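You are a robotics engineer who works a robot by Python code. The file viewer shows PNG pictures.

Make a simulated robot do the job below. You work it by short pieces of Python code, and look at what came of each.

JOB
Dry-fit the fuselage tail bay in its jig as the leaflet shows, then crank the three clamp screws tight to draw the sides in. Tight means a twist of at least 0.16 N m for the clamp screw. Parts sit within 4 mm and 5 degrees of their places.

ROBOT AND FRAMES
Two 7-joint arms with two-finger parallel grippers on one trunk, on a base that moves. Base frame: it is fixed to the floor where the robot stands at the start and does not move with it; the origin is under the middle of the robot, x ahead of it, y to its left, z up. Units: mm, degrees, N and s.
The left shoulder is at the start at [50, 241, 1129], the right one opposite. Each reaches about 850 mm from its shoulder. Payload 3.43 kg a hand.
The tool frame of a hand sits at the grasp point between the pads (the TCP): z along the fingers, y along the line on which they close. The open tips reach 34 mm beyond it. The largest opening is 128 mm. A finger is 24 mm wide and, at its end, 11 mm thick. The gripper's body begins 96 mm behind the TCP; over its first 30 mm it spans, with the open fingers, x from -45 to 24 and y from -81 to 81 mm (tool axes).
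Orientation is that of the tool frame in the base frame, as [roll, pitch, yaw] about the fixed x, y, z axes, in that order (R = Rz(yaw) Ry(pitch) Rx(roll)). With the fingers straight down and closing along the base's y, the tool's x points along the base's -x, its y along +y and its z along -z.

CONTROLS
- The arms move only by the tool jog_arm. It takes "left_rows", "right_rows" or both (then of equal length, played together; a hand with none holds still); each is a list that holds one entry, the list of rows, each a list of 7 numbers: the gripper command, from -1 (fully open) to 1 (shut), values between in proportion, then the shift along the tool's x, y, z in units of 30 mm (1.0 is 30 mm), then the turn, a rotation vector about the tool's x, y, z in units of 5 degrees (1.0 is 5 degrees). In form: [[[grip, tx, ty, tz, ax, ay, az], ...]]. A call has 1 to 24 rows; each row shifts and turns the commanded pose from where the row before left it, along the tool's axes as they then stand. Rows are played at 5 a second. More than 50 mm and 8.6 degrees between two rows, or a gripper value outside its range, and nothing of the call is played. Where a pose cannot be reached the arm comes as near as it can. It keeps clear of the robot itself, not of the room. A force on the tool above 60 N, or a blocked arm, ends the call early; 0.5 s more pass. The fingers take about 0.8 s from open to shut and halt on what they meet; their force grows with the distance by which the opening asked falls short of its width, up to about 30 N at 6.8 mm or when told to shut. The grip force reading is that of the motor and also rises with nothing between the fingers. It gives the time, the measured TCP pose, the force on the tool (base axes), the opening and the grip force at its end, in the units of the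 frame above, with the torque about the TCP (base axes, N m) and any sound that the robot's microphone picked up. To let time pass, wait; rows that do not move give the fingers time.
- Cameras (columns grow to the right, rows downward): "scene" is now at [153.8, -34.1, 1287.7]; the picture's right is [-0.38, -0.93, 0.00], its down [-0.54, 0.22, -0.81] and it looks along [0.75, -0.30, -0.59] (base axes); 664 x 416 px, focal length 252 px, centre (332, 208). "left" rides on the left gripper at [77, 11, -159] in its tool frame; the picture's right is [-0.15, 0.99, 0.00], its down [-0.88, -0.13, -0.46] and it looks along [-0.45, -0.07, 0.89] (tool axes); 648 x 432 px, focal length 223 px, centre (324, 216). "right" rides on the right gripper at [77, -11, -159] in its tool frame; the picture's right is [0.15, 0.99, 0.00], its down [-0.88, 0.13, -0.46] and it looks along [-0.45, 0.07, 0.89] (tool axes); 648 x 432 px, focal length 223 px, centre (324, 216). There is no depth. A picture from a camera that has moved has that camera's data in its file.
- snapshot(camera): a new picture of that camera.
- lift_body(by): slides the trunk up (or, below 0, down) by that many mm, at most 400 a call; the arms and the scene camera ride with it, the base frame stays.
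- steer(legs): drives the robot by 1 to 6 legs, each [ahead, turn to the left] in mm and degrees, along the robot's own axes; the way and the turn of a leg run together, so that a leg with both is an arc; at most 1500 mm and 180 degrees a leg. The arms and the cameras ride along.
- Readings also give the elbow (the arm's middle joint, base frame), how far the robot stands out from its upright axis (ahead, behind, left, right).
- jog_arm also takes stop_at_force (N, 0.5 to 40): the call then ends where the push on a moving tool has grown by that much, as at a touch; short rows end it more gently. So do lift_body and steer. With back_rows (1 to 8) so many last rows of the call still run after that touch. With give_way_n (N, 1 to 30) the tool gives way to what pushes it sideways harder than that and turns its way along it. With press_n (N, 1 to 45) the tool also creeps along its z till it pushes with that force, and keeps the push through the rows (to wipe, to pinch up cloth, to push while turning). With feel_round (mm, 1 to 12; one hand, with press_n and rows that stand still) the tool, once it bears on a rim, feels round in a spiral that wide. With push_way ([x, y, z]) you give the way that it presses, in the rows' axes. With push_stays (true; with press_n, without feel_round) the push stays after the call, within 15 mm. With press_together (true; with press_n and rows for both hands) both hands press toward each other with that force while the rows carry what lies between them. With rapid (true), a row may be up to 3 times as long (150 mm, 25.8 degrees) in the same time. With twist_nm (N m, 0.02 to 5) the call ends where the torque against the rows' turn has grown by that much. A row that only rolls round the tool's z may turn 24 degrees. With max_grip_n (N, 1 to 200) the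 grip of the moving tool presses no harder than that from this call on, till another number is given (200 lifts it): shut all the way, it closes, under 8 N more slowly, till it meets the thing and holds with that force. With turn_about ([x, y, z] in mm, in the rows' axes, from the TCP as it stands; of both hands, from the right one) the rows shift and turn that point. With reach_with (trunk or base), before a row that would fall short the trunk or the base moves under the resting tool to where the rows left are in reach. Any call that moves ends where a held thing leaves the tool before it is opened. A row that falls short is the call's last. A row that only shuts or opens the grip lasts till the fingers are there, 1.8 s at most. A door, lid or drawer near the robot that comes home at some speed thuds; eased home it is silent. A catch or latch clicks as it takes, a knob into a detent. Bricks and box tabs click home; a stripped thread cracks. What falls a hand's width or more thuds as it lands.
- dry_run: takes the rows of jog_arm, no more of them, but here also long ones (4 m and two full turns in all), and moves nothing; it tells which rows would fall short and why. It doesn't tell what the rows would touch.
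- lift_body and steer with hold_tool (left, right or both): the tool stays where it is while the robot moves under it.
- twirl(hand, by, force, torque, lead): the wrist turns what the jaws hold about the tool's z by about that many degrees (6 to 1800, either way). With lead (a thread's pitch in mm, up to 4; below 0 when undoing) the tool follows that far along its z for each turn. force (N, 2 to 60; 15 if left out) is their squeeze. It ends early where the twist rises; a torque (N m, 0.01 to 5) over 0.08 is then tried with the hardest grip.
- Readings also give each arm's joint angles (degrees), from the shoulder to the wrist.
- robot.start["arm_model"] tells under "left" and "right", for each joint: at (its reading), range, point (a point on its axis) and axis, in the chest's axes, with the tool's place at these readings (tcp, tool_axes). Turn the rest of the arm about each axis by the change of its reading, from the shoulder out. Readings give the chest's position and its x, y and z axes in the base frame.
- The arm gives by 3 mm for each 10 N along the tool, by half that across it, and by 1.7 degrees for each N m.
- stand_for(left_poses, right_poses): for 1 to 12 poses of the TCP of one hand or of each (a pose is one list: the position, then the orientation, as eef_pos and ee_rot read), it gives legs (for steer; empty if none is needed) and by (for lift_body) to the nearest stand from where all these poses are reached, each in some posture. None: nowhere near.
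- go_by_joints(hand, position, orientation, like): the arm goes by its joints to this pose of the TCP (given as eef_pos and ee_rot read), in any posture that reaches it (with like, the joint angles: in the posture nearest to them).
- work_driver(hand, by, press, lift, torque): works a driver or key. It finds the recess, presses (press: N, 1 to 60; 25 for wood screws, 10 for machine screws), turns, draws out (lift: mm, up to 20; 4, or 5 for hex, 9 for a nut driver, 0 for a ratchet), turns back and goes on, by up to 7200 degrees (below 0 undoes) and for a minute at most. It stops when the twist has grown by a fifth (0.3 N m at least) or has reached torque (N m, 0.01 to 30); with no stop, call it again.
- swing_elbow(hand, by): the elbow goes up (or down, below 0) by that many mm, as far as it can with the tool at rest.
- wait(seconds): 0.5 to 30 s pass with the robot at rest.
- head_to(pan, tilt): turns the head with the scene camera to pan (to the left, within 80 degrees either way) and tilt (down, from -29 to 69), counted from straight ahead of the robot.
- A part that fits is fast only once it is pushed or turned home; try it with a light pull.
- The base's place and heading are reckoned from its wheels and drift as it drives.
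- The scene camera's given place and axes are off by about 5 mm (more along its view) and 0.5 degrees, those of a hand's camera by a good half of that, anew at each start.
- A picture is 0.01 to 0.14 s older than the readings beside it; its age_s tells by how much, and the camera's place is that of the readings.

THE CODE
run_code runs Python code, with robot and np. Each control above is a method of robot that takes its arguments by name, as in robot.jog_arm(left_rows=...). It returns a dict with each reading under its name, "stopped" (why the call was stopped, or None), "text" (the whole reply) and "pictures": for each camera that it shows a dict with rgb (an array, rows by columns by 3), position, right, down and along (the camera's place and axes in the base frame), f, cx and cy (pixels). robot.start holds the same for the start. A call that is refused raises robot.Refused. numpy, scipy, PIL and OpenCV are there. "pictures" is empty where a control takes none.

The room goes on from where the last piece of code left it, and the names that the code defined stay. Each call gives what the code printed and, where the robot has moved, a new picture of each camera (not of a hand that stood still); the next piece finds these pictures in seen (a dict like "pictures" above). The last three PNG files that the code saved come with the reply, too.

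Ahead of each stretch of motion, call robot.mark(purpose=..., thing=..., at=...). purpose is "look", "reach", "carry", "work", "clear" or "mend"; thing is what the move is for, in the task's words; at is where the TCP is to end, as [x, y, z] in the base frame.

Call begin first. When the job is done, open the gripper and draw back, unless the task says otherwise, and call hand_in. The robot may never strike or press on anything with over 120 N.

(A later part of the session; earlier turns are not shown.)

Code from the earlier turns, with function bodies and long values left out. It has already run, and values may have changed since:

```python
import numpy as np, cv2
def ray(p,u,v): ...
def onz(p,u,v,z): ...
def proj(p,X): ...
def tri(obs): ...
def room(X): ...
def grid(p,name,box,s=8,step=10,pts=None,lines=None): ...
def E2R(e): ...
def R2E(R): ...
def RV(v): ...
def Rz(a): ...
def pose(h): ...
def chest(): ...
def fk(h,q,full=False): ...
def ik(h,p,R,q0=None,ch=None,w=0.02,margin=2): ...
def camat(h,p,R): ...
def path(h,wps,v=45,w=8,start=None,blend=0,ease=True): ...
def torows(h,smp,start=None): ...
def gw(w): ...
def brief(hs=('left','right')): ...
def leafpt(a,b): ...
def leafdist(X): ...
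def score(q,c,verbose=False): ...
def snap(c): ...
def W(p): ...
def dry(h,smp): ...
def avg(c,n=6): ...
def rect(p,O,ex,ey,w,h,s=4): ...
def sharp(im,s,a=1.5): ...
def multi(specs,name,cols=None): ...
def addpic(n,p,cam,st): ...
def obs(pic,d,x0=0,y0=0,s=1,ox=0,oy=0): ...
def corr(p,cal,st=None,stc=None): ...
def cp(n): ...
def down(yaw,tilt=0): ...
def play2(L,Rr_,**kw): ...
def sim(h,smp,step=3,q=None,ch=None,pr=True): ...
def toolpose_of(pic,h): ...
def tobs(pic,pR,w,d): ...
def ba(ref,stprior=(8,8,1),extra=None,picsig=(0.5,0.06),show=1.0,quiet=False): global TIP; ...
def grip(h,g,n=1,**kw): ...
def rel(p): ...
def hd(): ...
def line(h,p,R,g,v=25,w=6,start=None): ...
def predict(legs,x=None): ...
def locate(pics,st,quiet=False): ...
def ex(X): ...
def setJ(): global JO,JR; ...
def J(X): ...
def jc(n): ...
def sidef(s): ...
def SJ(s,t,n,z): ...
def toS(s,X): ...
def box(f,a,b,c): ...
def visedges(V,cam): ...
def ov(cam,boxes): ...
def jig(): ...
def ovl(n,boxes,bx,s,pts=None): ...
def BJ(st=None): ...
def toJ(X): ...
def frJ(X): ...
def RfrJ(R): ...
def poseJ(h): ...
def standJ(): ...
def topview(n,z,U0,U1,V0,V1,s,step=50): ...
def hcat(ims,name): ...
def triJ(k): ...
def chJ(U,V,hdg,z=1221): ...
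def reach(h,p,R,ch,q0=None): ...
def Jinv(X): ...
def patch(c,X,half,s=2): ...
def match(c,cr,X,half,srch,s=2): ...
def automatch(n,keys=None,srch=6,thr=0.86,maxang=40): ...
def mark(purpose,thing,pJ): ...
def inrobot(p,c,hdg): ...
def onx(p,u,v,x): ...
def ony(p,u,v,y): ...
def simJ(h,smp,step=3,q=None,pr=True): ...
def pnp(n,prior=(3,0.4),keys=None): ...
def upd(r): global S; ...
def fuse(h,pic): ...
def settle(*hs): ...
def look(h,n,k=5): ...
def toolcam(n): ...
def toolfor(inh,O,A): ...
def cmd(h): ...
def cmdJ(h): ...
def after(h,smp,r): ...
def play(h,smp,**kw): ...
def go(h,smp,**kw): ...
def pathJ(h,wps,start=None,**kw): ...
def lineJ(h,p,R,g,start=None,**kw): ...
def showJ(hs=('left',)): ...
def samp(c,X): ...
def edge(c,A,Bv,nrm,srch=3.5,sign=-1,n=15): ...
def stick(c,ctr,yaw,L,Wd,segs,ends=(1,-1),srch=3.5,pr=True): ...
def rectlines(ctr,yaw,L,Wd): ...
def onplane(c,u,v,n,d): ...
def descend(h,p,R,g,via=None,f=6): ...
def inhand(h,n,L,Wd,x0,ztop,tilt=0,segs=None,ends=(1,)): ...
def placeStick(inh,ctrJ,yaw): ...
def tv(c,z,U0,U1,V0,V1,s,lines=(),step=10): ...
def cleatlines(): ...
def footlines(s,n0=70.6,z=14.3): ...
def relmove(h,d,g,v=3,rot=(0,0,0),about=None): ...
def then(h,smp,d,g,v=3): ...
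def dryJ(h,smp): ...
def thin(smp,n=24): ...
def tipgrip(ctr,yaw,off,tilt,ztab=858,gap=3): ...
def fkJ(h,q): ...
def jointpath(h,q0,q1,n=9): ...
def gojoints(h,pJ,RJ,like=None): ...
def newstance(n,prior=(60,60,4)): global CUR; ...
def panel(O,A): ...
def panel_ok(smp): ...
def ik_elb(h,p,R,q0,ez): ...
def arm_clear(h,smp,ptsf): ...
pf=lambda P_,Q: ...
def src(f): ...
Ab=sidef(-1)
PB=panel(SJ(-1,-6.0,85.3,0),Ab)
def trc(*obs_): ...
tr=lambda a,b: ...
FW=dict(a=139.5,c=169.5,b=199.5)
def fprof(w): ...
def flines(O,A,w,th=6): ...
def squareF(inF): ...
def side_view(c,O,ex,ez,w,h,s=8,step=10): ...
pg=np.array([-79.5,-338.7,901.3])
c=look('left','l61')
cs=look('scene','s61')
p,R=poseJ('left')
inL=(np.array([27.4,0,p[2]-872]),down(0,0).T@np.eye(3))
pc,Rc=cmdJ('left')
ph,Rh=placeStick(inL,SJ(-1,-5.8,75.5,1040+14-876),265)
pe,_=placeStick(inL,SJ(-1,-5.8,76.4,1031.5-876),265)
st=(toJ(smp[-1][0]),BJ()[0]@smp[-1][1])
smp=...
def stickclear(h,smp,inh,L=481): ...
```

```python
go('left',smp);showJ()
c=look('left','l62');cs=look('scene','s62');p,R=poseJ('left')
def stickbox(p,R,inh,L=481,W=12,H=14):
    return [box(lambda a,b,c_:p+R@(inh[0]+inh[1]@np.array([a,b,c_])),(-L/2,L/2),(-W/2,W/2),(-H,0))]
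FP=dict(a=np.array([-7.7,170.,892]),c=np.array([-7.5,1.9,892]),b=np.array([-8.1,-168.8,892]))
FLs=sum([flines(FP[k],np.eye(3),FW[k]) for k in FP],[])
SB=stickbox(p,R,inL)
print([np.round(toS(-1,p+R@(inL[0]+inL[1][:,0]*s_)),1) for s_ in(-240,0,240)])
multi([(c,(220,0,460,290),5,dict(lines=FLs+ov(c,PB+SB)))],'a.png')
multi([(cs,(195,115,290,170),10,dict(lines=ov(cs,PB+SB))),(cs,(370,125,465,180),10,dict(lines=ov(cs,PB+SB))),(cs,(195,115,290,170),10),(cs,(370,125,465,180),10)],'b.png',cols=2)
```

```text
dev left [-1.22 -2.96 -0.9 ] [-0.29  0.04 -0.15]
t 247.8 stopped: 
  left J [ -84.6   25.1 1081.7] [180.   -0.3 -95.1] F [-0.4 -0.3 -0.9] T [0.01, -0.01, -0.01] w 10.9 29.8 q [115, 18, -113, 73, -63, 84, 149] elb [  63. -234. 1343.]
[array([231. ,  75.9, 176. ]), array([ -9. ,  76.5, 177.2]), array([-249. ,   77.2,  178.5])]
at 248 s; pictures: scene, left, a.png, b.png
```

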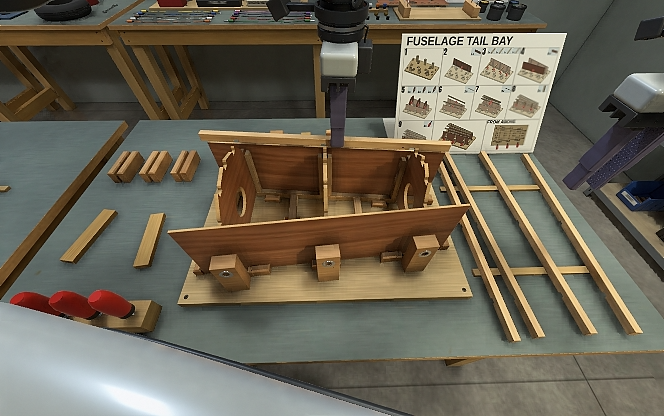

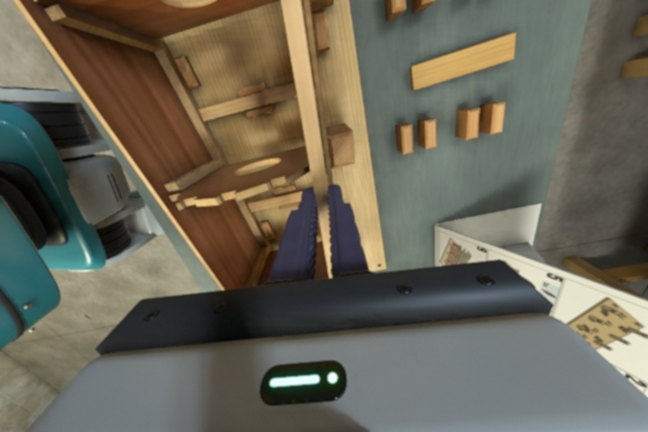

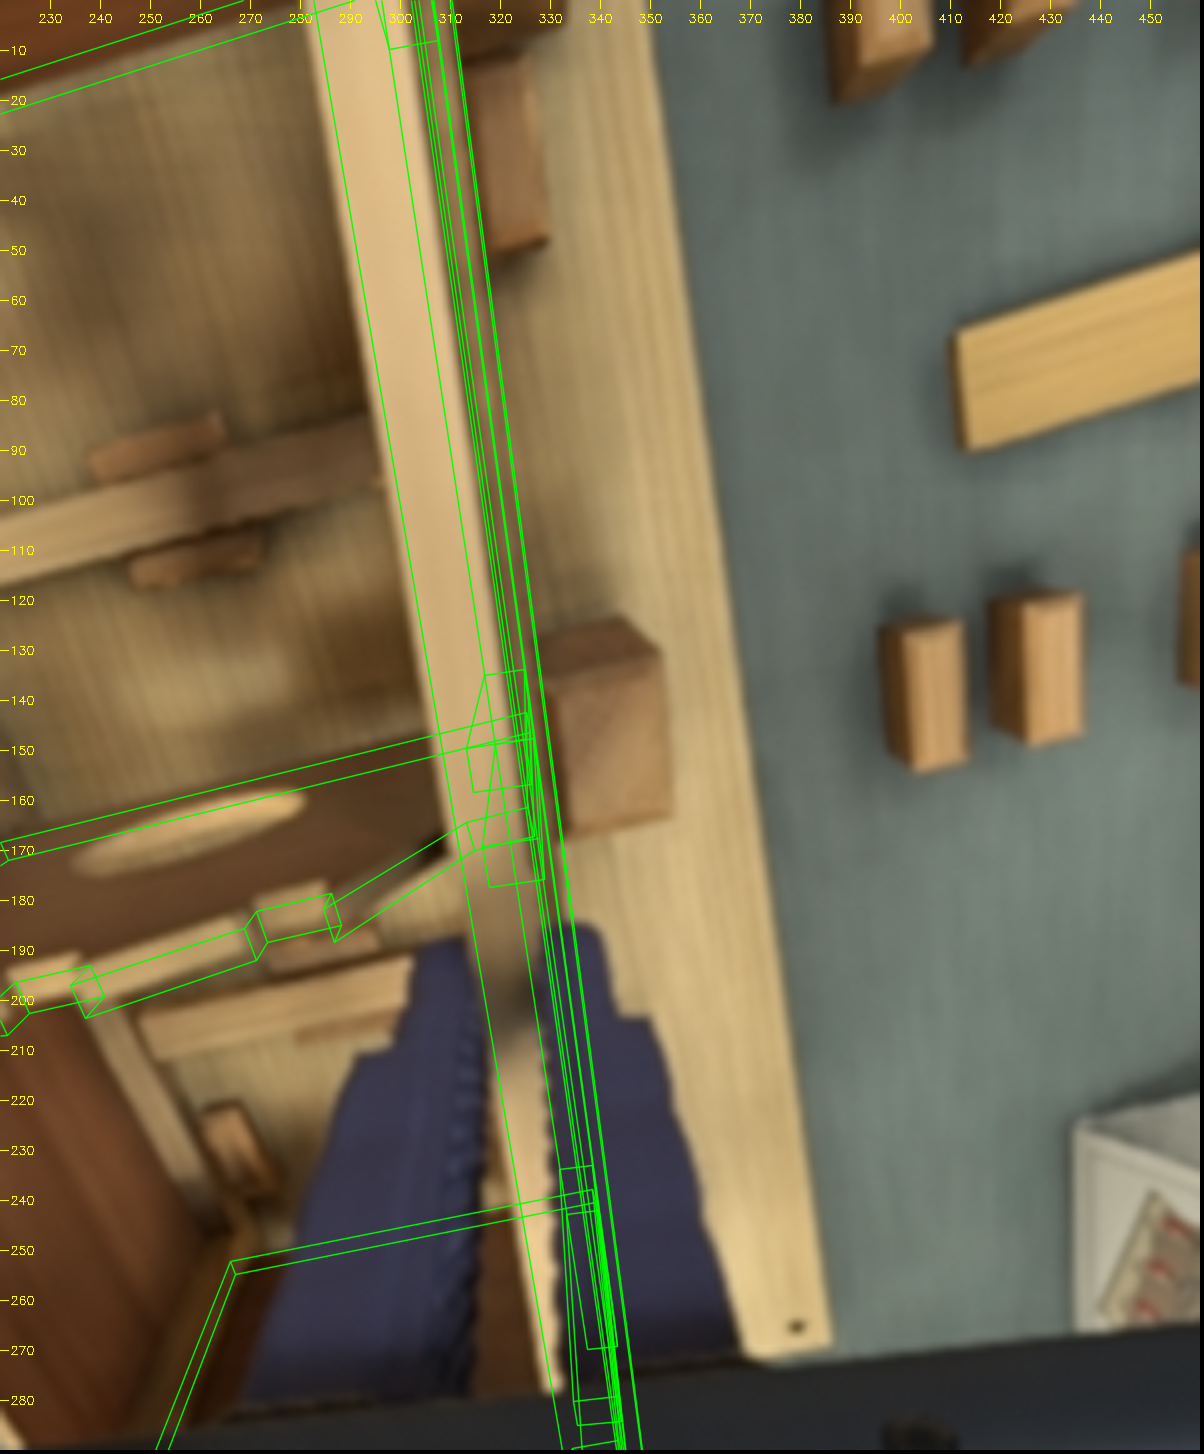

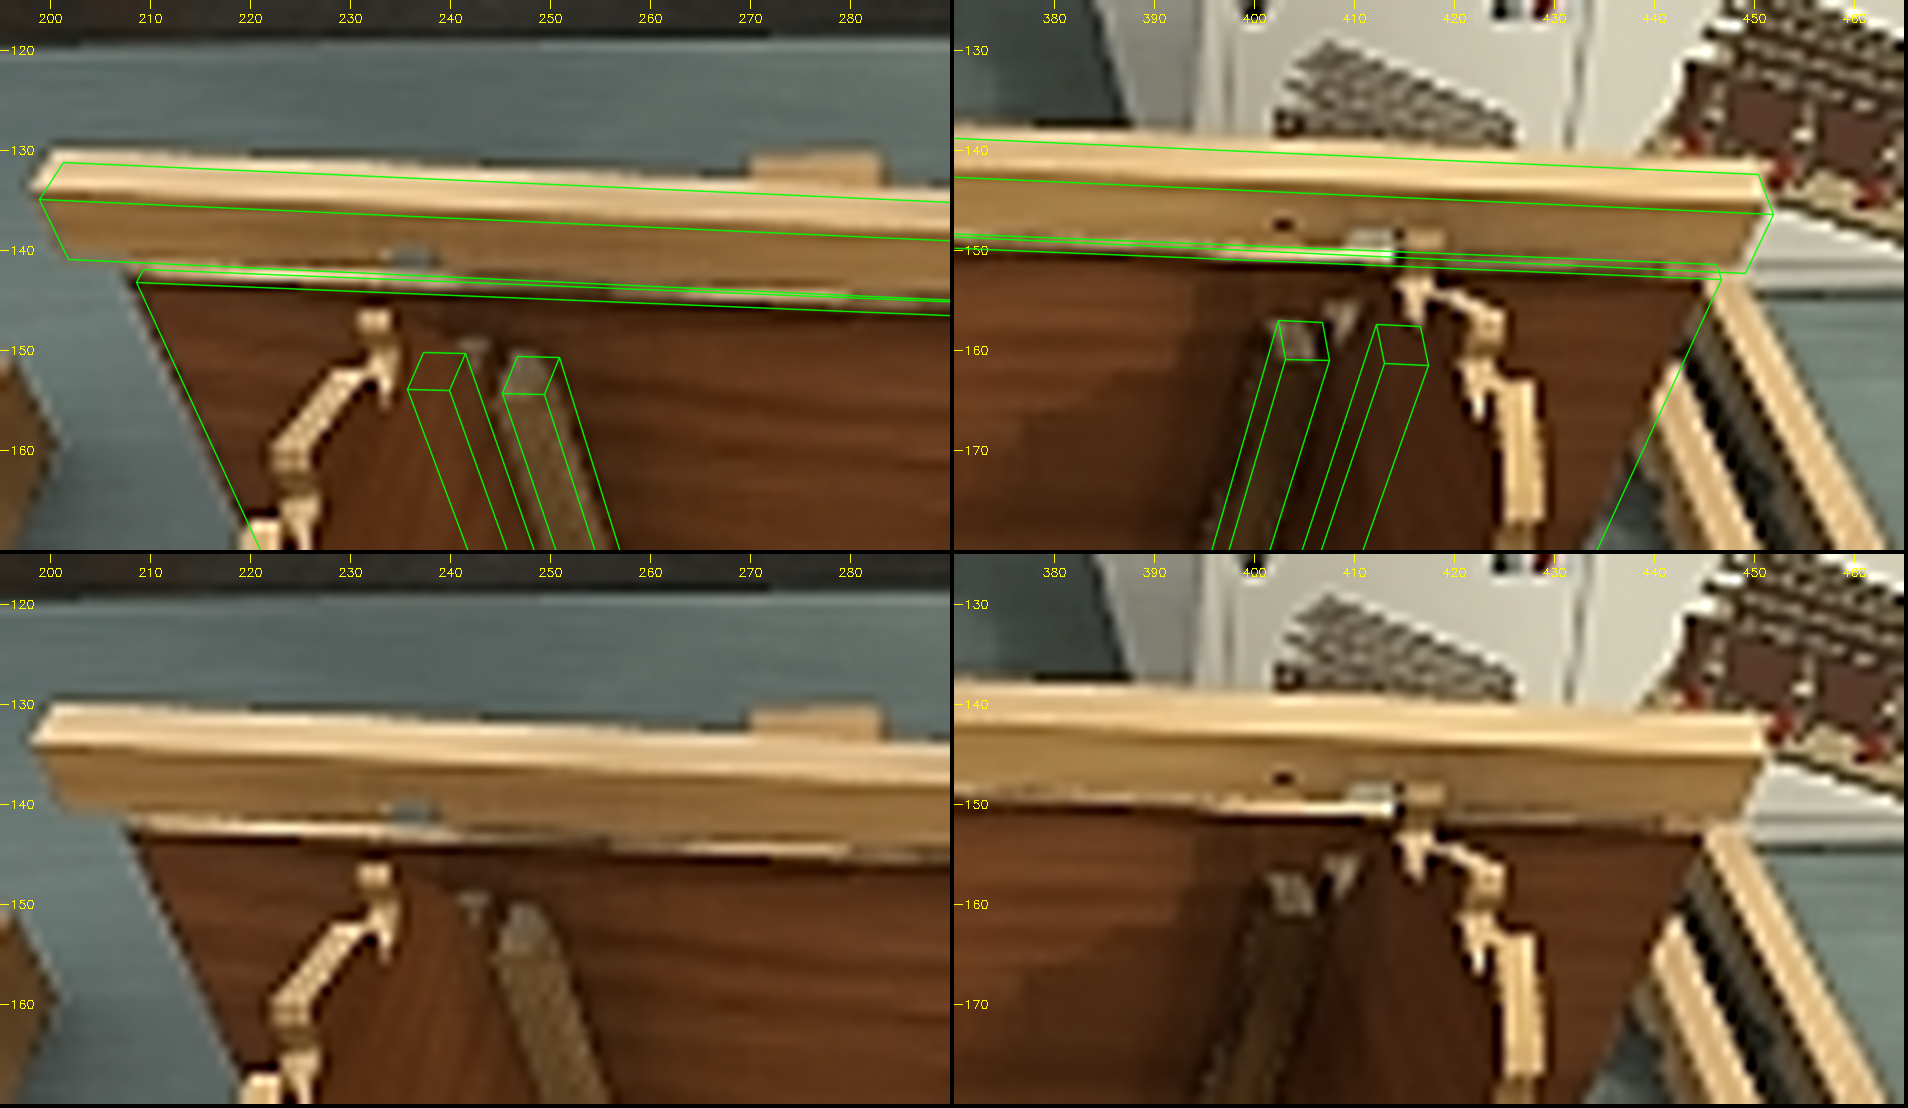

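```python
multi([(c,(270,0,350,130),10),(cs,(305,130,350,175),22)],'a.png')
# profile across, at ply-top height
for t in(-120,-90,-60,-35):
    ns=np.arange(60,100,0.5)
    g,uv=samp(c,np.array([[SJ(-1,t+dt,n,150) for n in ns] for dt in np.linspace(-8,8,9)]))
    print(t,' '.join('%d'%x for x in g.mean(0)[::2]))
print(toS(-1,c['position']))
```

```text
-120 103 102 100 98 97 97 112 158 185 188 188 189 191 193 195 196 196 196 196 197 189 150 104 109 124 128 124 102 75 69 73 76 75 76 78 79 83 90 93 94
-90 72 71 68 66 65 68 101 159 189 192 191 190 190 191 192 193 193 194 195 196 185 143 98 102 115 119 113 98 88 90 95 98 99 103 110 116 120 124 131 139
-60 108 108 107 106 105 105 121 157 178 182 181 180 180 181 182 183 184 185 187 187 176 139 103 96 102 106 104 102 107 109 108 109 115 119 120 121 123 125 128 133
-35 80 80 79 78 77 81 110 154 178 181 180 179 179 180 181 181 181 180 181 181 168 130 90 87 97 101 95 84 79 80 84 88 89 90 93 94 94 94 94 95
[-58.2  88.1 362.1]
at 248 s; pictures: a.png
```

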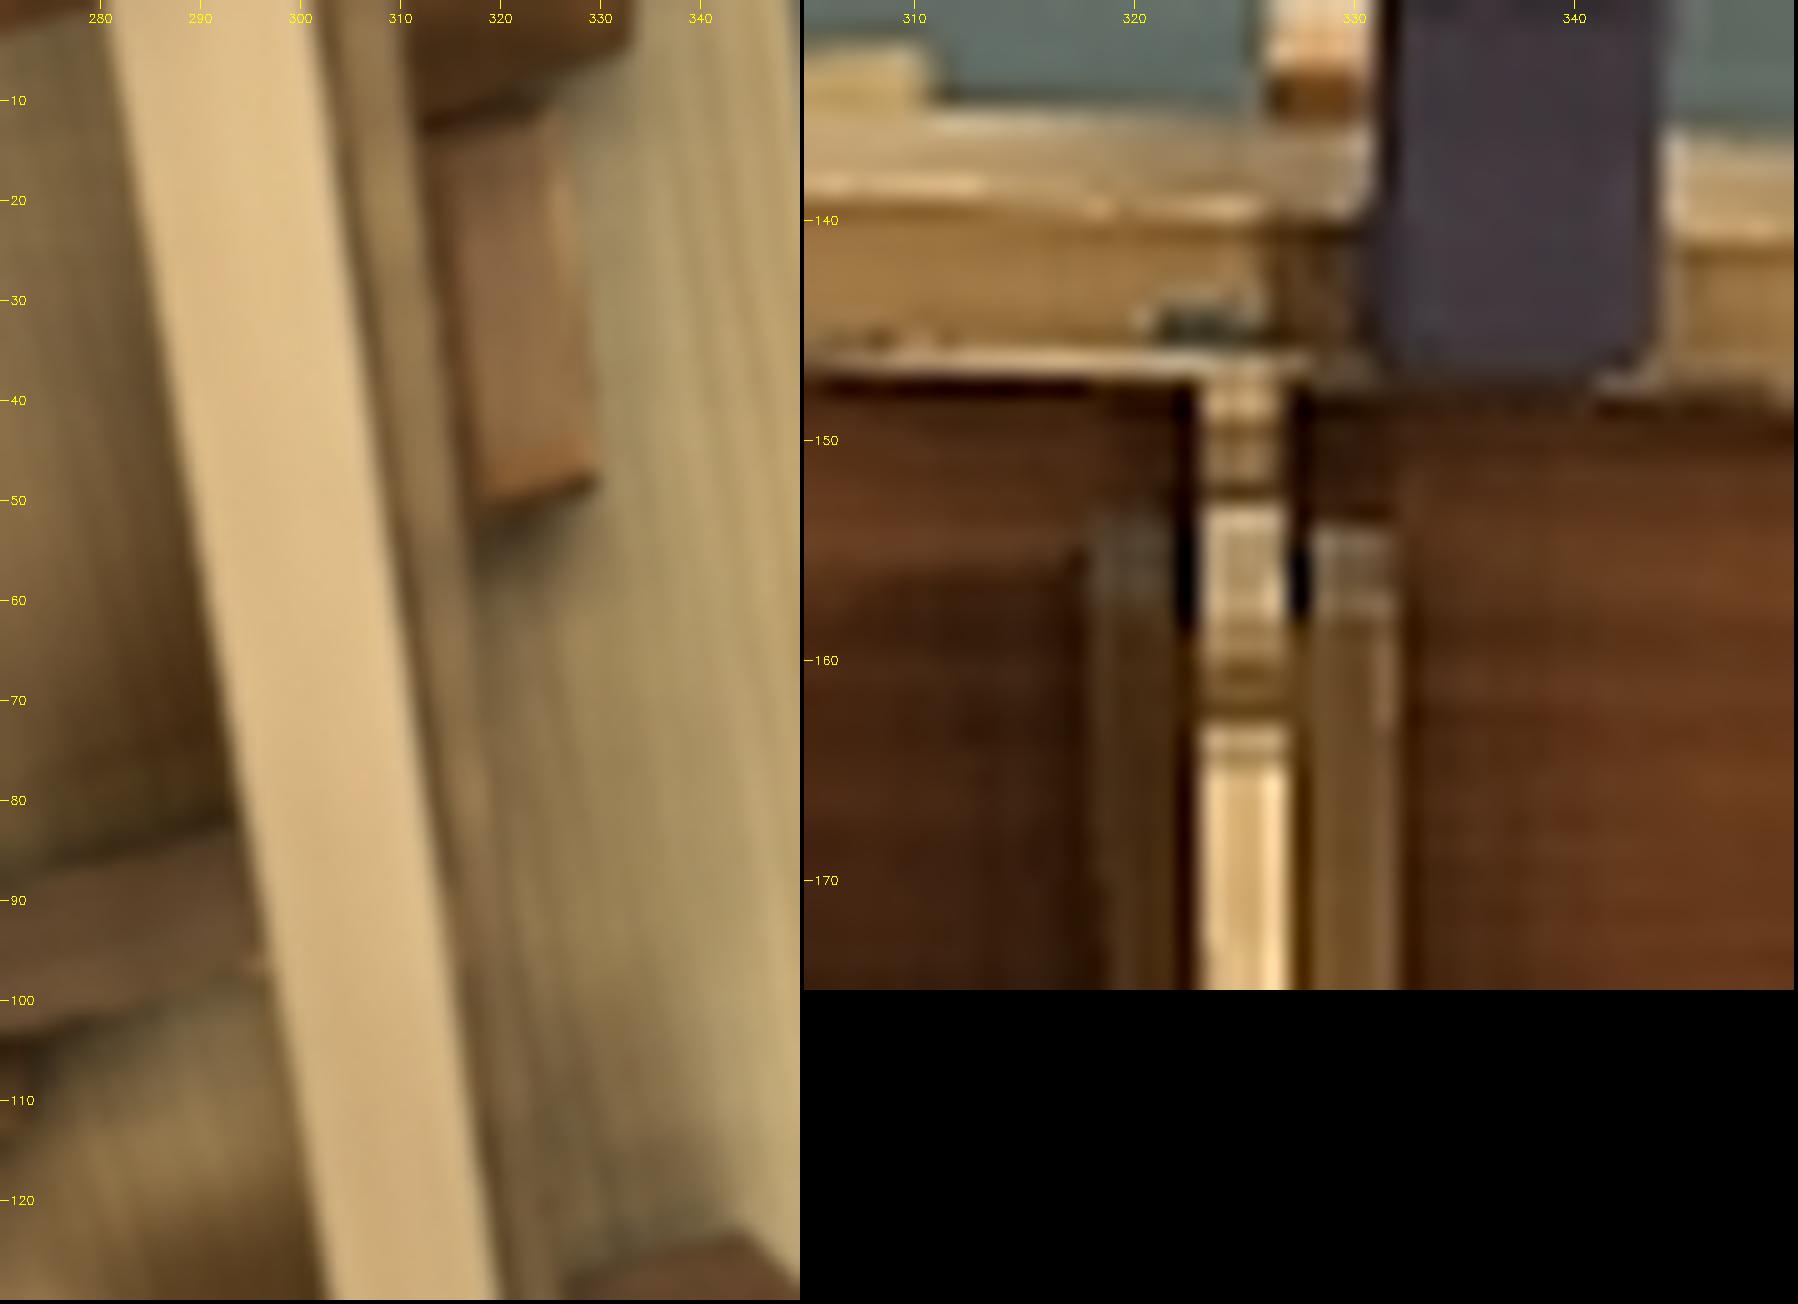

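```python
smp=relmove('left',Ab[:,0]*2.3+np.array([0,0,-6]),1,v=4,rot=(0.28,0,0.12))
smp=then('left',smp,[0,0,-14.5],1,v=3)
go('left',smp,stop_at_force=5);showJ()
c=look('left','l63');cs=look('scene','s63');p,R=poseJ('left')
print([np.round(toS(-1,p+R@(inL[0]+inL[1][:,0]*s_)),1) for s_ in(-240,0,240)])
multi([(cs,(200,130,260,165),14),(cs,(305,130,350,165),14),(cs,(395,135,455,170),14),(c,(270,0,350,60),8)],'a.png',cols=2)
for t in(-120,-90,-60,-35):
    ns=np.arange(60,100,0.5)
    g,uv=samp(c,np.array([[SJ(-1,t+dt,n,150) for n in ns] for dt in np.linspace(-8,8,9)]))
    print(t,' '.join('%d'%x for x in g.mean(0)[::2]))
```

```text
dev left [-0.08  0.76  0.74] [ 0.27  0.01 -0.18]
t 249.5 stopped: 
  left J [ -83.6   30.1 1062.5] [179.9   0.4 -95.1] F [0.7 1.  0.5] T [0.02, 0.0, 0.01] w 10.9 30.2 q [113, 18, -114, 74, -64, 81, 150] elb [  57. -231. 1333.]
[array([236.4,  75.6, 159.6]), array([ -3.6,  76.1, 157.7]), array([-243.6,   76.5,  155.8])]
-120 117 115 115 112 110 107 104 102 114 140 162 181 189 192 194 197 199 200 201 202 200 186 156 133 121 124 127 115 97 80 73 75 81 88 94 101 112 127 135 134
-90 84 84 80 76 74 73 72 80 131 185 197 197 196 197 198 199 200 200 201 202 197 153 103 114 123 125 114 96 96 103 106 106 109 116 121 125 127 133 144 150
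-60 110 110 111 110 109 107 105 109 139 177 188 188 187 187 188 189 190 191 193 195 188 148 102 99 108 111 107 111 116 115 114 119 122 122 124 125 127 131 137 141
-35 85 86 84 83 82 81 80 90 134 175 185 184 182 182 183 184 184 184 184 184 176 138 95 94 102 103 93 85 83 85 88 88 88 89 89 88 88 88 89 92
at 249 s; pictures: scene, left, a.png
```

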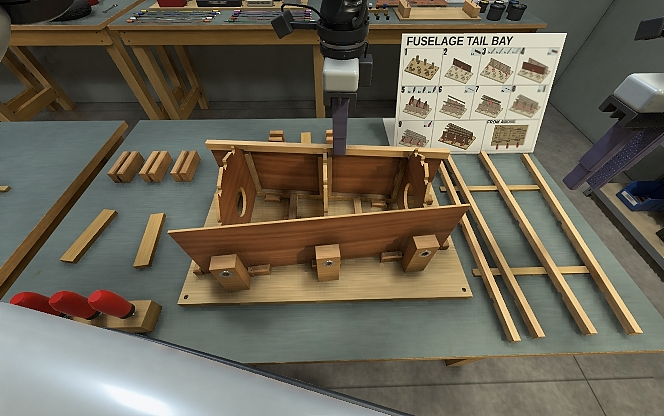

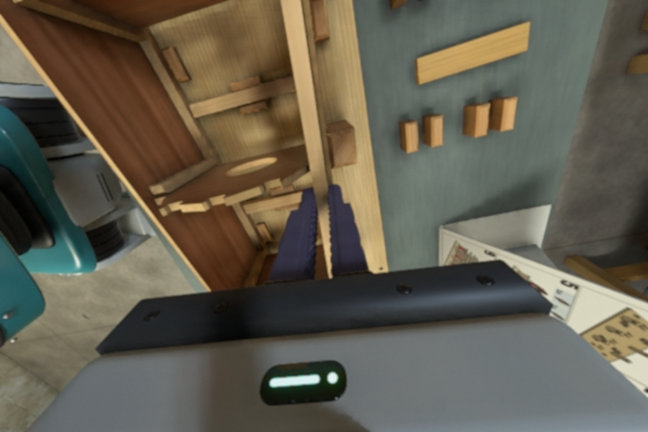

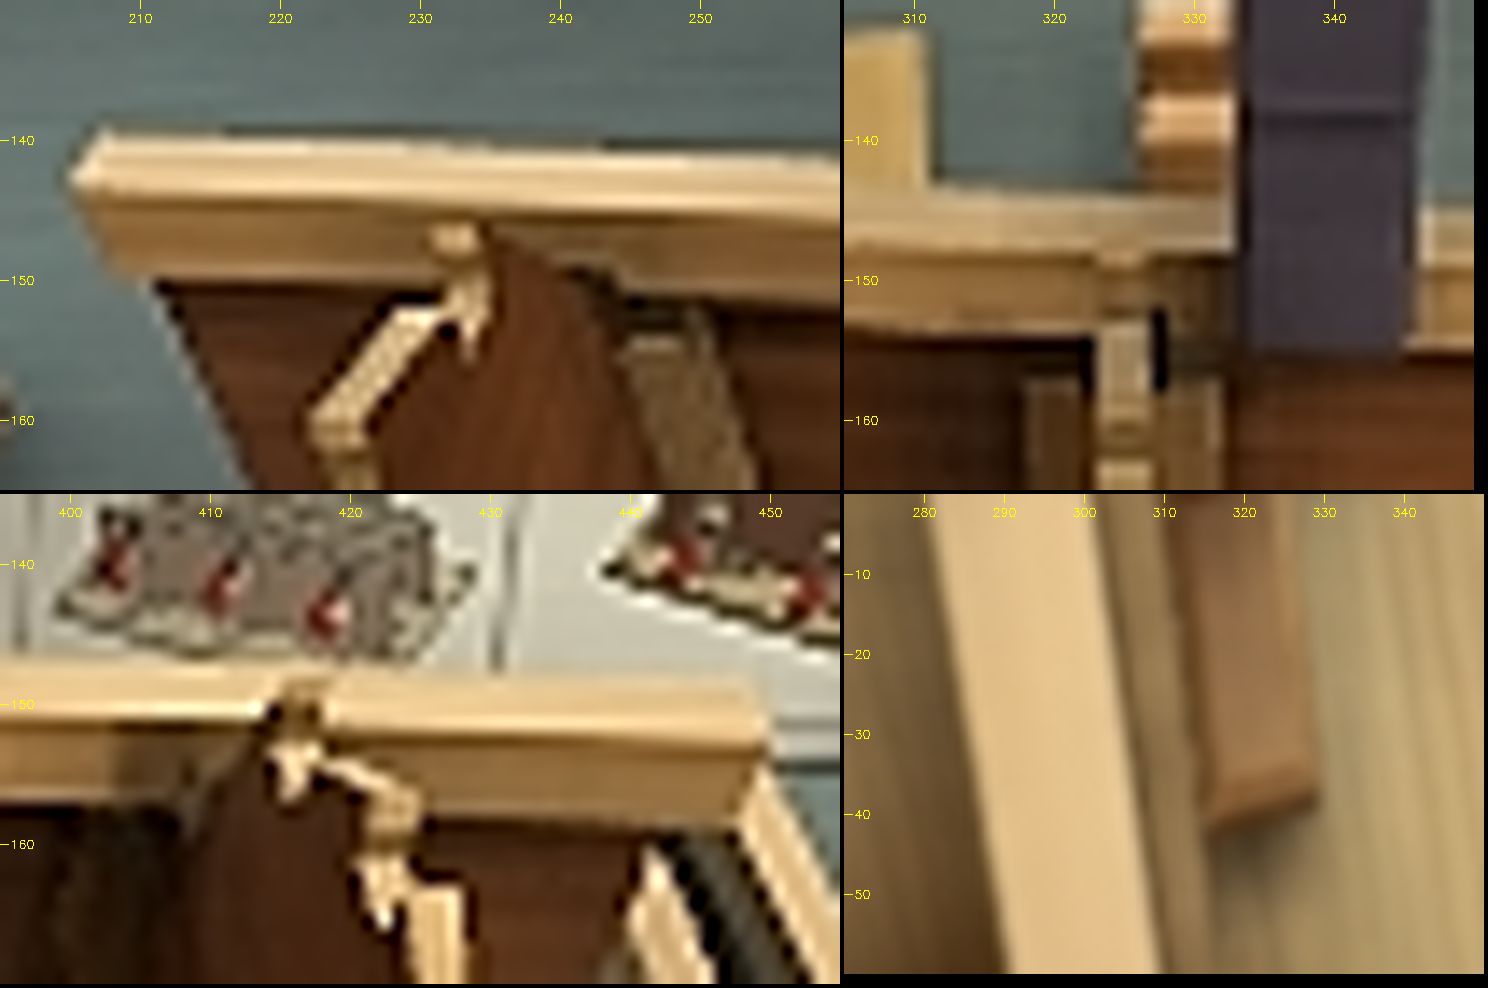

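```python
smp=relmove('left',-Ab[:,0]*1.5+np.array([0,0,-1.8]),1,v=1.3,rot=(-0.25,0,0.0))
go('left',smp,stop_at_force=5);showJ()
c=look('left','l64');cs=look('scene','s64');p,R=poseJ('left')
print([np.round(toS(-1,p+R@(inL[0]+inL[1][:,0]*s_)),1) for s_ in(-240,0,240)])
multi([(cs,(200,130,260,165),14),(cs,(305,130,350,165),14),(cs,(395,135,455,170),14),(c,(270,0,350,60),8)],'a.png',cols=2)
```

```text
dev left [0.18 2.2  2.18] [ 0.07  0.12 -0.06]
t 250.2 stopped: 
  left J [ -83.5   30.3 1062.4] [179.9   0.1 -95.1] F [-1.4  0.4  2.7] T [0.05, 0.05, -0.16] w 10.9 30.2 q [113, 18, -114, 74, -64, 81, 150] elb [  57. -234. 1336.]
[array([236.4,  75.8, 158.1]), array([ -3.6,  76. , 157.8]), array([-243.6,   76.2,  157.4])]
at 250 s; pictures: scene, a.png
```

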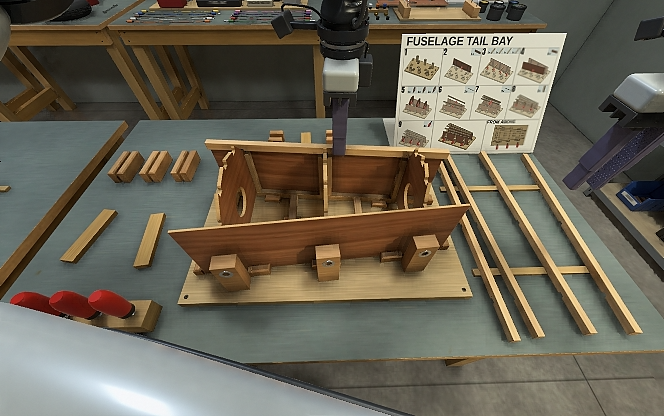

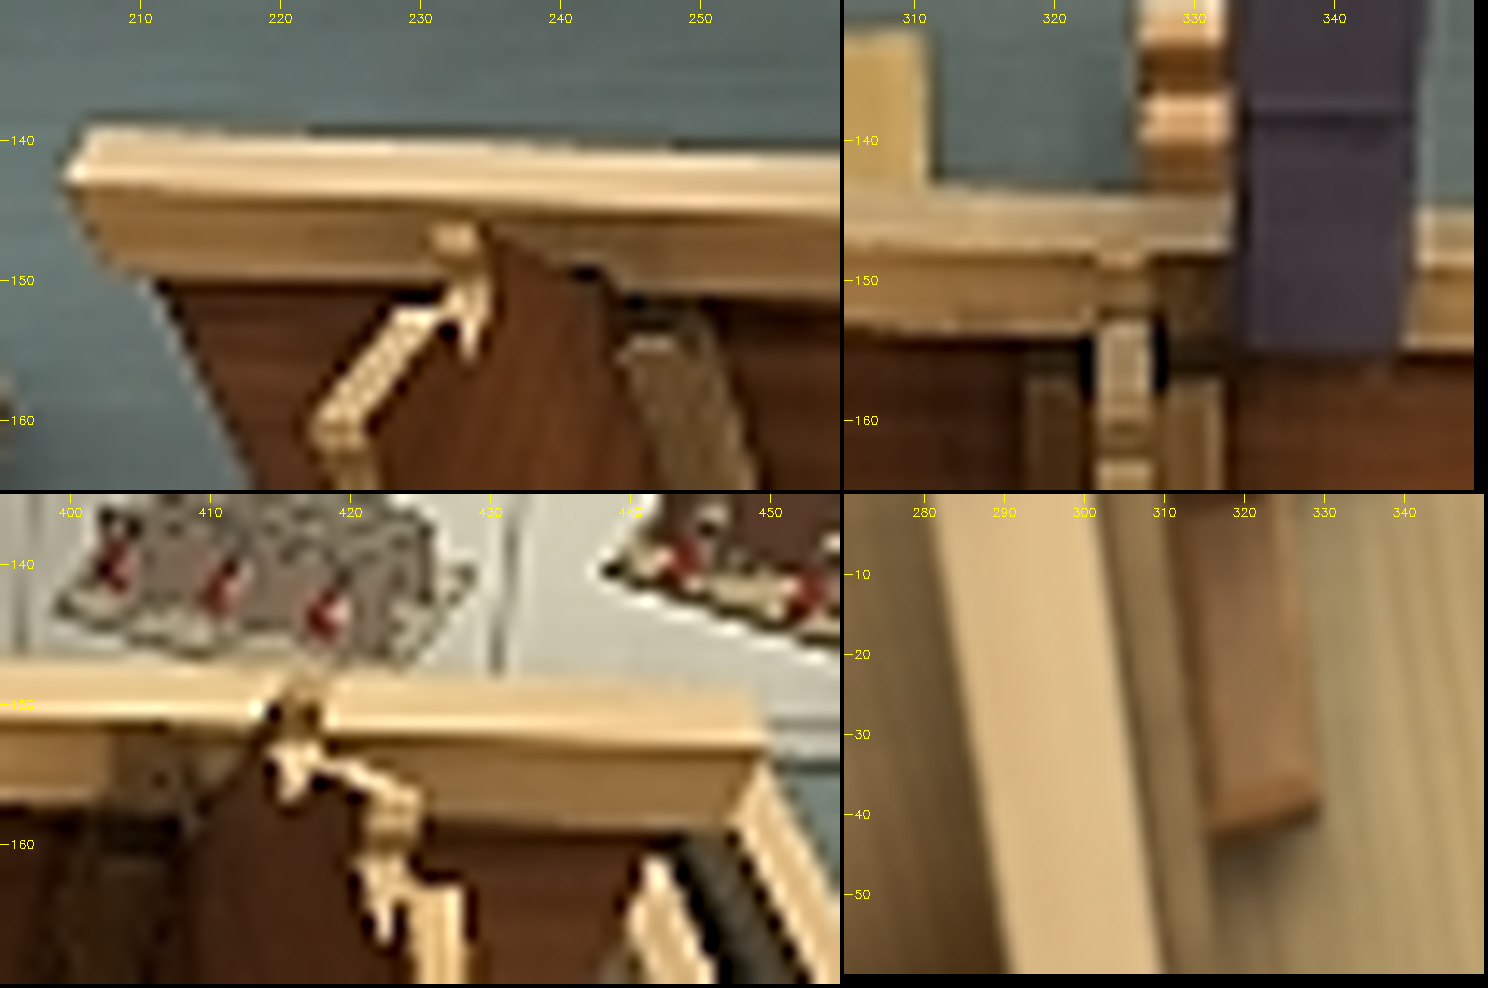

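```python
def endsS(cs,s,n_st,ztop,n_ply):
    A=sidef(s);o=[]
    for sg in(-1,1):
        e=edge(cs,SJ(s,-6+sg*240.5,n_st,ztop-3),SJ(s,-6+sg*240.5,n_st,ztop-11),A[:,0]*sg,srch=8,sign=0)
        f=edge(cs,SJ(s,-6+sg*240,n_ply,95),SJ(s,-6+sg*240,n_ply,125),A[:,0]*sg,srch=8,sign=0)
        o.append((round(-6+sg*(240.5+e[0]),1),round(-6+sg*(240+f[0]),1),round(e[1]),round(f[1])))
    print(o,'centres',(o[0][0]+o[1][0])/2,(o[0][1]+o[1][1])/2)
endsS(cs,-1,70,158,83.1);endsS(jc('s63'),-1,70,158,83.1);endsS(jc('s62'),-1,70.5,178,83.1)
SB=stickbox(p,R,inL)
multi([(cs,(195,130,235,165),22,dict(lines=ov(cs,PB+SB))),(cs,(420,135,460,170),22,dict(lines=ov(cs,PB+SB)))],'a.png',cols=2)
```

```text
[(-243.6, -247.7, 7, 18), (233.8, 232.2, 31, 24)] centres -4.8999999999999915 -7.75
[(-242.8, -247.6, 5, 19), (234.1, 232.0, 37, 24)] centres -4.3500000000000085 -7.799999999999997
[(-248.2, -247.8, 5, 15), (229.9, 232.0, 32, 21)] centres -9.149999999999991 -7.900000000000006
at 250 s; pictures: a.png
```

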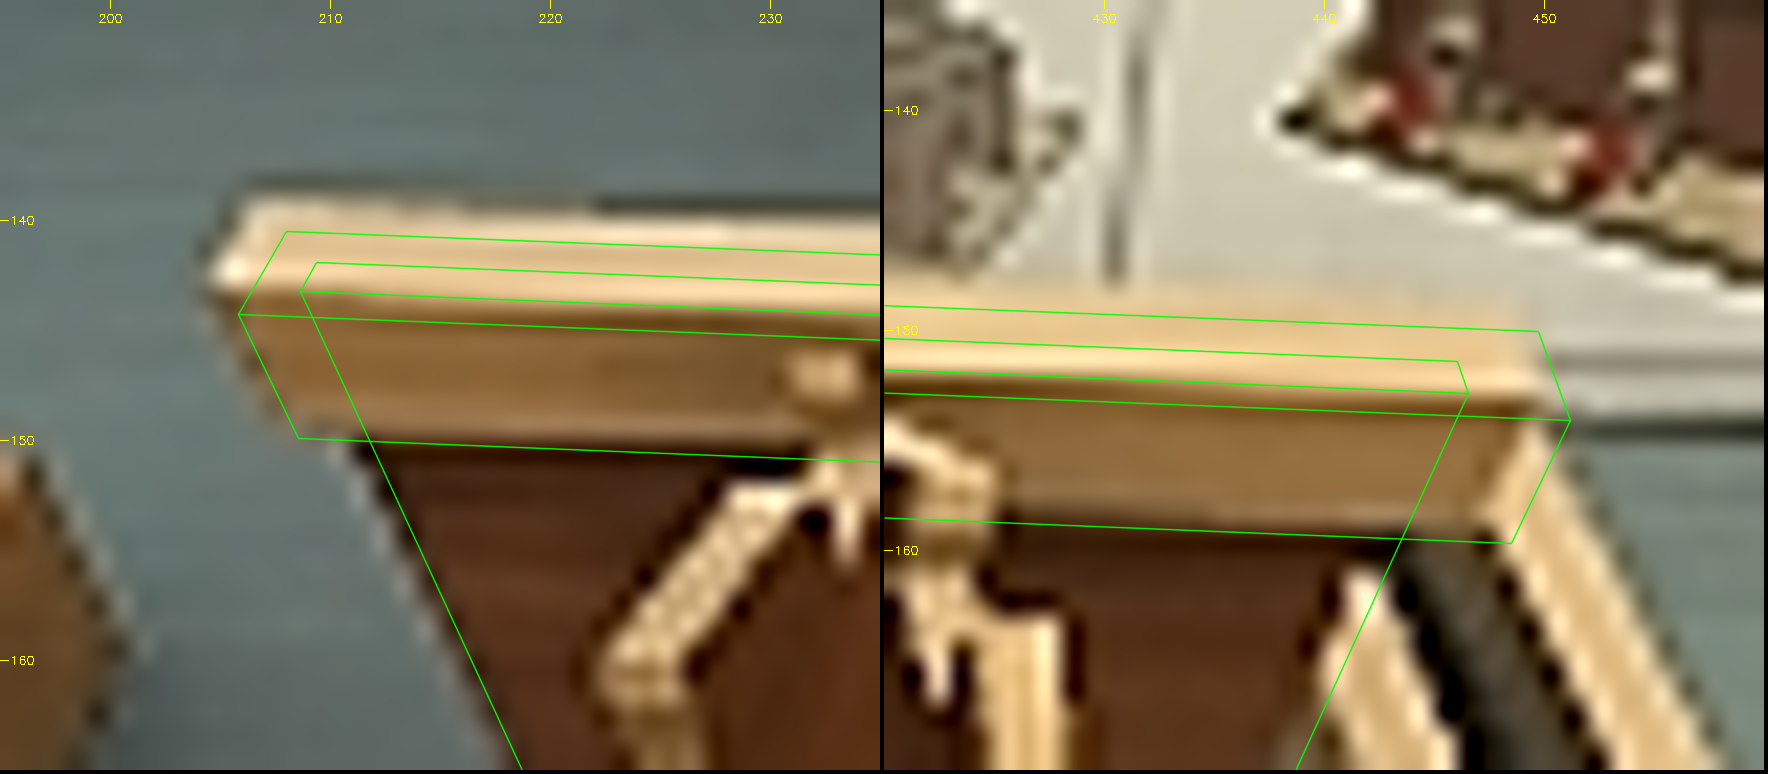

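```python
smp=relmove('left',-Ab[:,0]*0.7+Ab[:,1]*0.5+np.array([0,0,2.0]),1,v=1.2)
go('left',smp);showJ()
c=look('left','l65');cs=look('scene','s65');p,R=poseJ('left')
print([np.round(toS(-1,p+R@(inL[0]+inL[1][:,0]*s_)),1) for s_ in(-240,0,240)])
endsS(cs,-1,70,159,83.1)
SB=stickbox(p,R,inL)
multi([(cs,(195,130,235,165),22,dict(lines=ov(cs,PB+SB))),(cs,(420,135,460,170),22,dict(lines=ov(cs,PB+SB))),(cs,(305,135,345,165),22),(cs,(225,135,265,165),22)],'a.png',cols=2)
```

```text
dev left [ 1.1   0.05 -0.52] [-0.05 -0.05  0.11]
t 250.8 stopped: 
  left J [ -83.1   28.3 1062.5] [180.   -0.  -94.9] F [1.2 1.  0.2] T [0.02, 0.04, -0.03] w 10.9 29.7 q [113, 18, -114, 74, -64, 81, 150] elb [  58. -235. 1332.]
[array([234.4,  75.6, 157.9]), array([ -5.6,  75.3, 157.9]), array([-245.6,   74.9,  157.9])]
[(-247.0, -247.7, 6, 19), (231.7, 231.8, 33, 22)] centres -7.650000000000006 -7.949999999999989
at 251 s; pictures: scene, a.png
```

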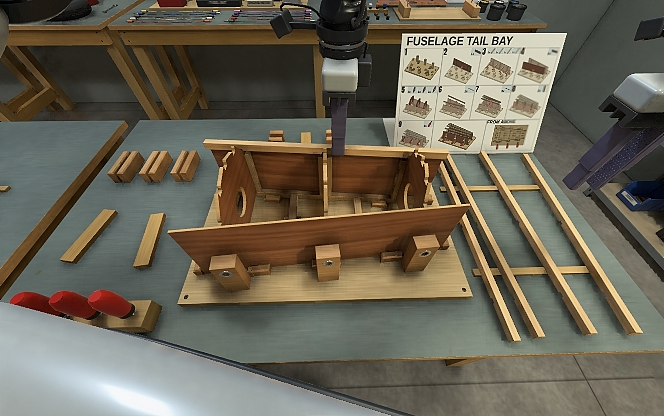

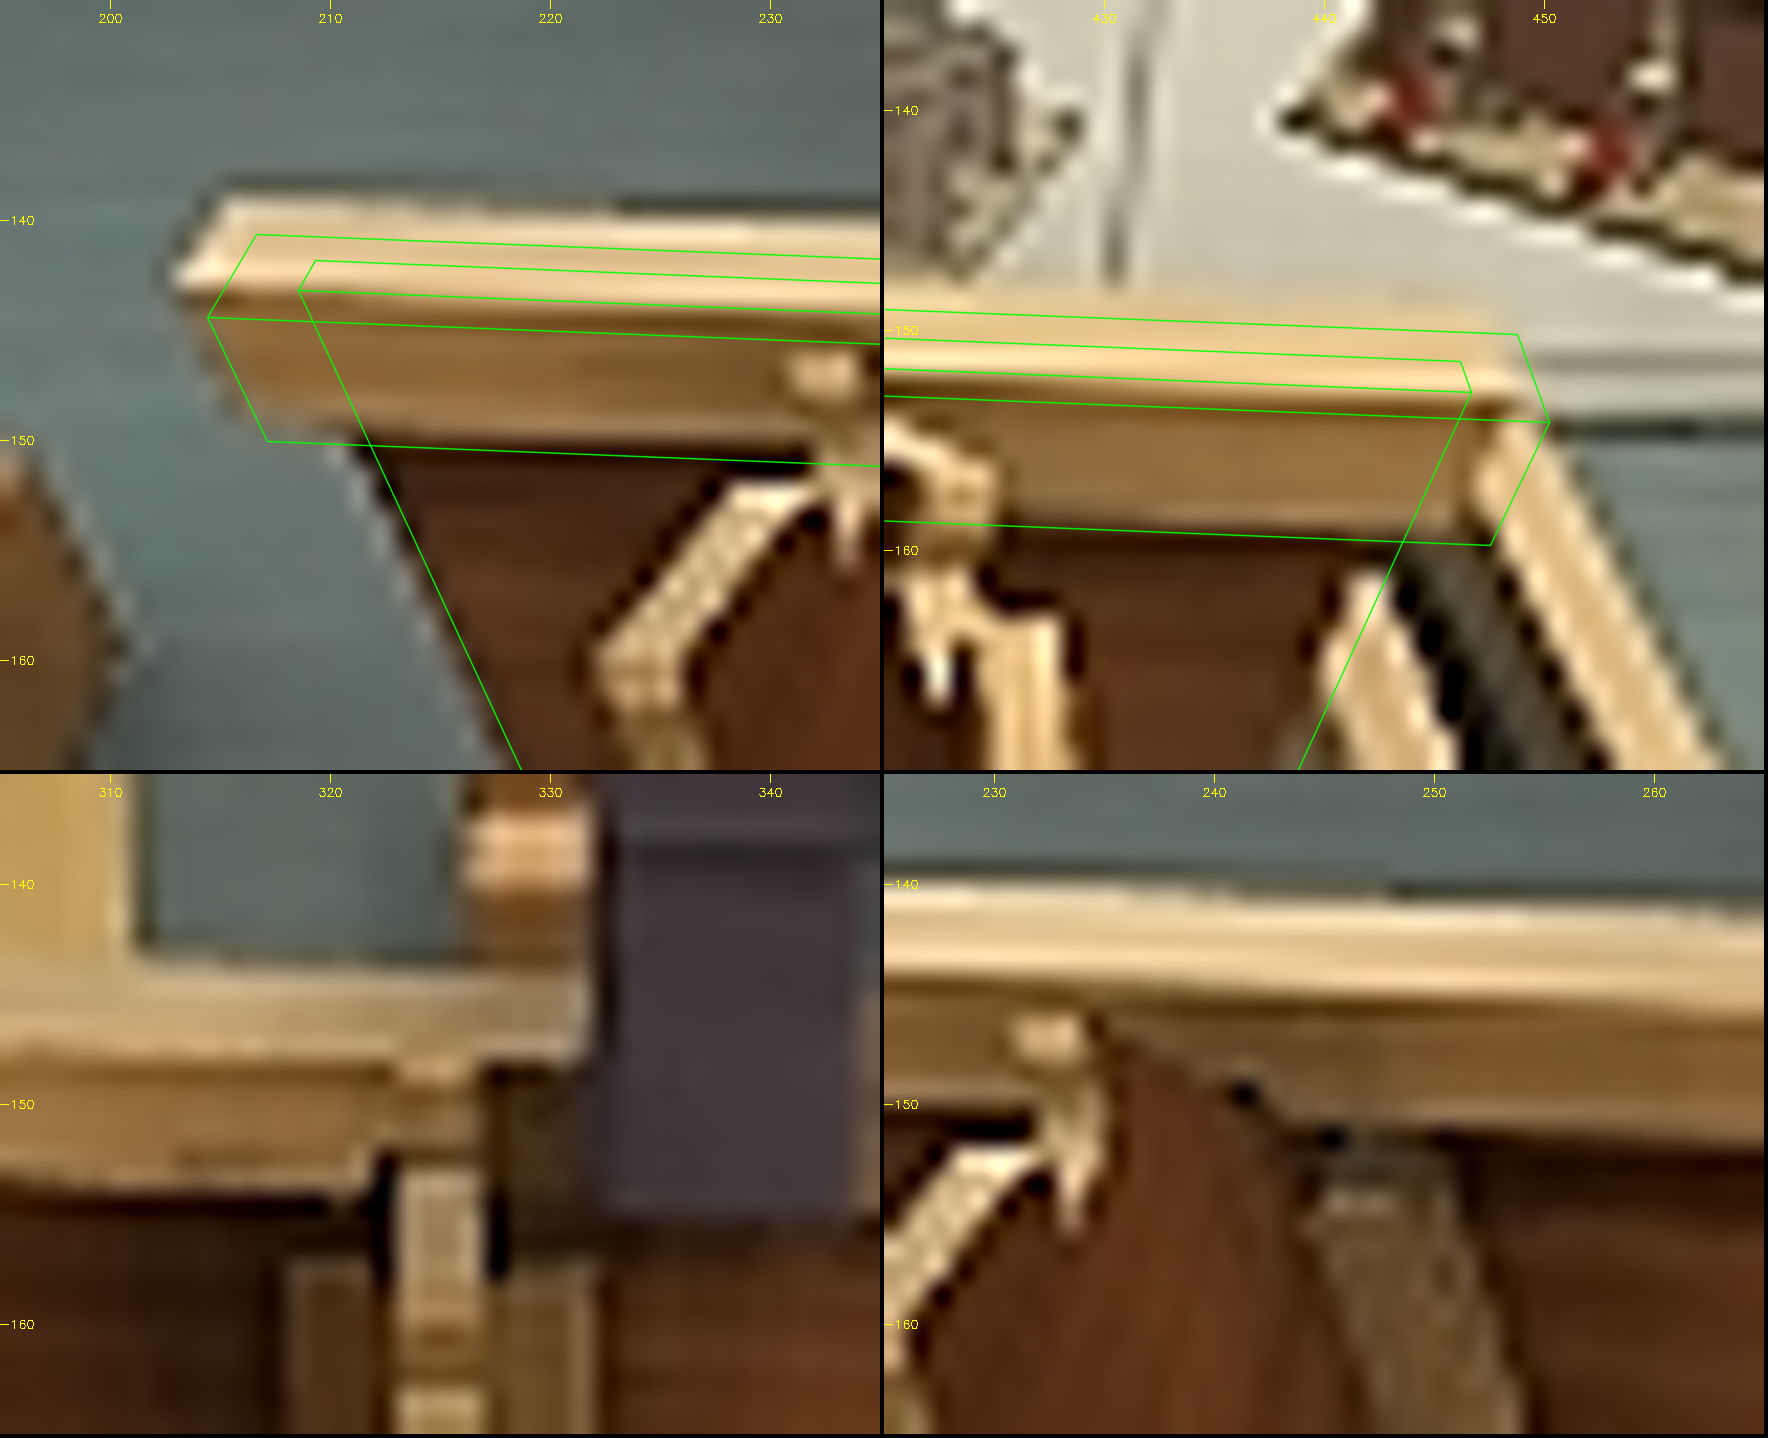

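```python
p,R=cmdJ('left')
mark('clear','longeron',p+[0,0,70])
grip('left',gw(19));showJ()
c=look('left','l66');cs=look('scene','s66')
SBn=[box(lambda t,n,z:SJ(-1,t,n,z),(-246.5,234.5),(70.5,82.5),(136,151.5))]
multi([(cs,(195,130,235,165),22,dict(lines=ov(cs,SBn))),(cs,(420,135,460,170),22,dict(lines=ov(cs,SBn))),(cs,(305,135,345,165),22),(c,(270,0,350,80),8)],'a.png',cols=2)
```

```text
t 251.8 stopped: 
  left J [ -83.5   27.5 1061.8] [-180.    0.  -95.] F [-0.9  0.7  0.3] T [-0.02, -0.04, -0.02] w 18.9 0.1 q [114, 18, -114, 74, -64, 81, 150] elb [  58. -235. 1332.]
at 252 s; pictures: scene, left, a.png
```

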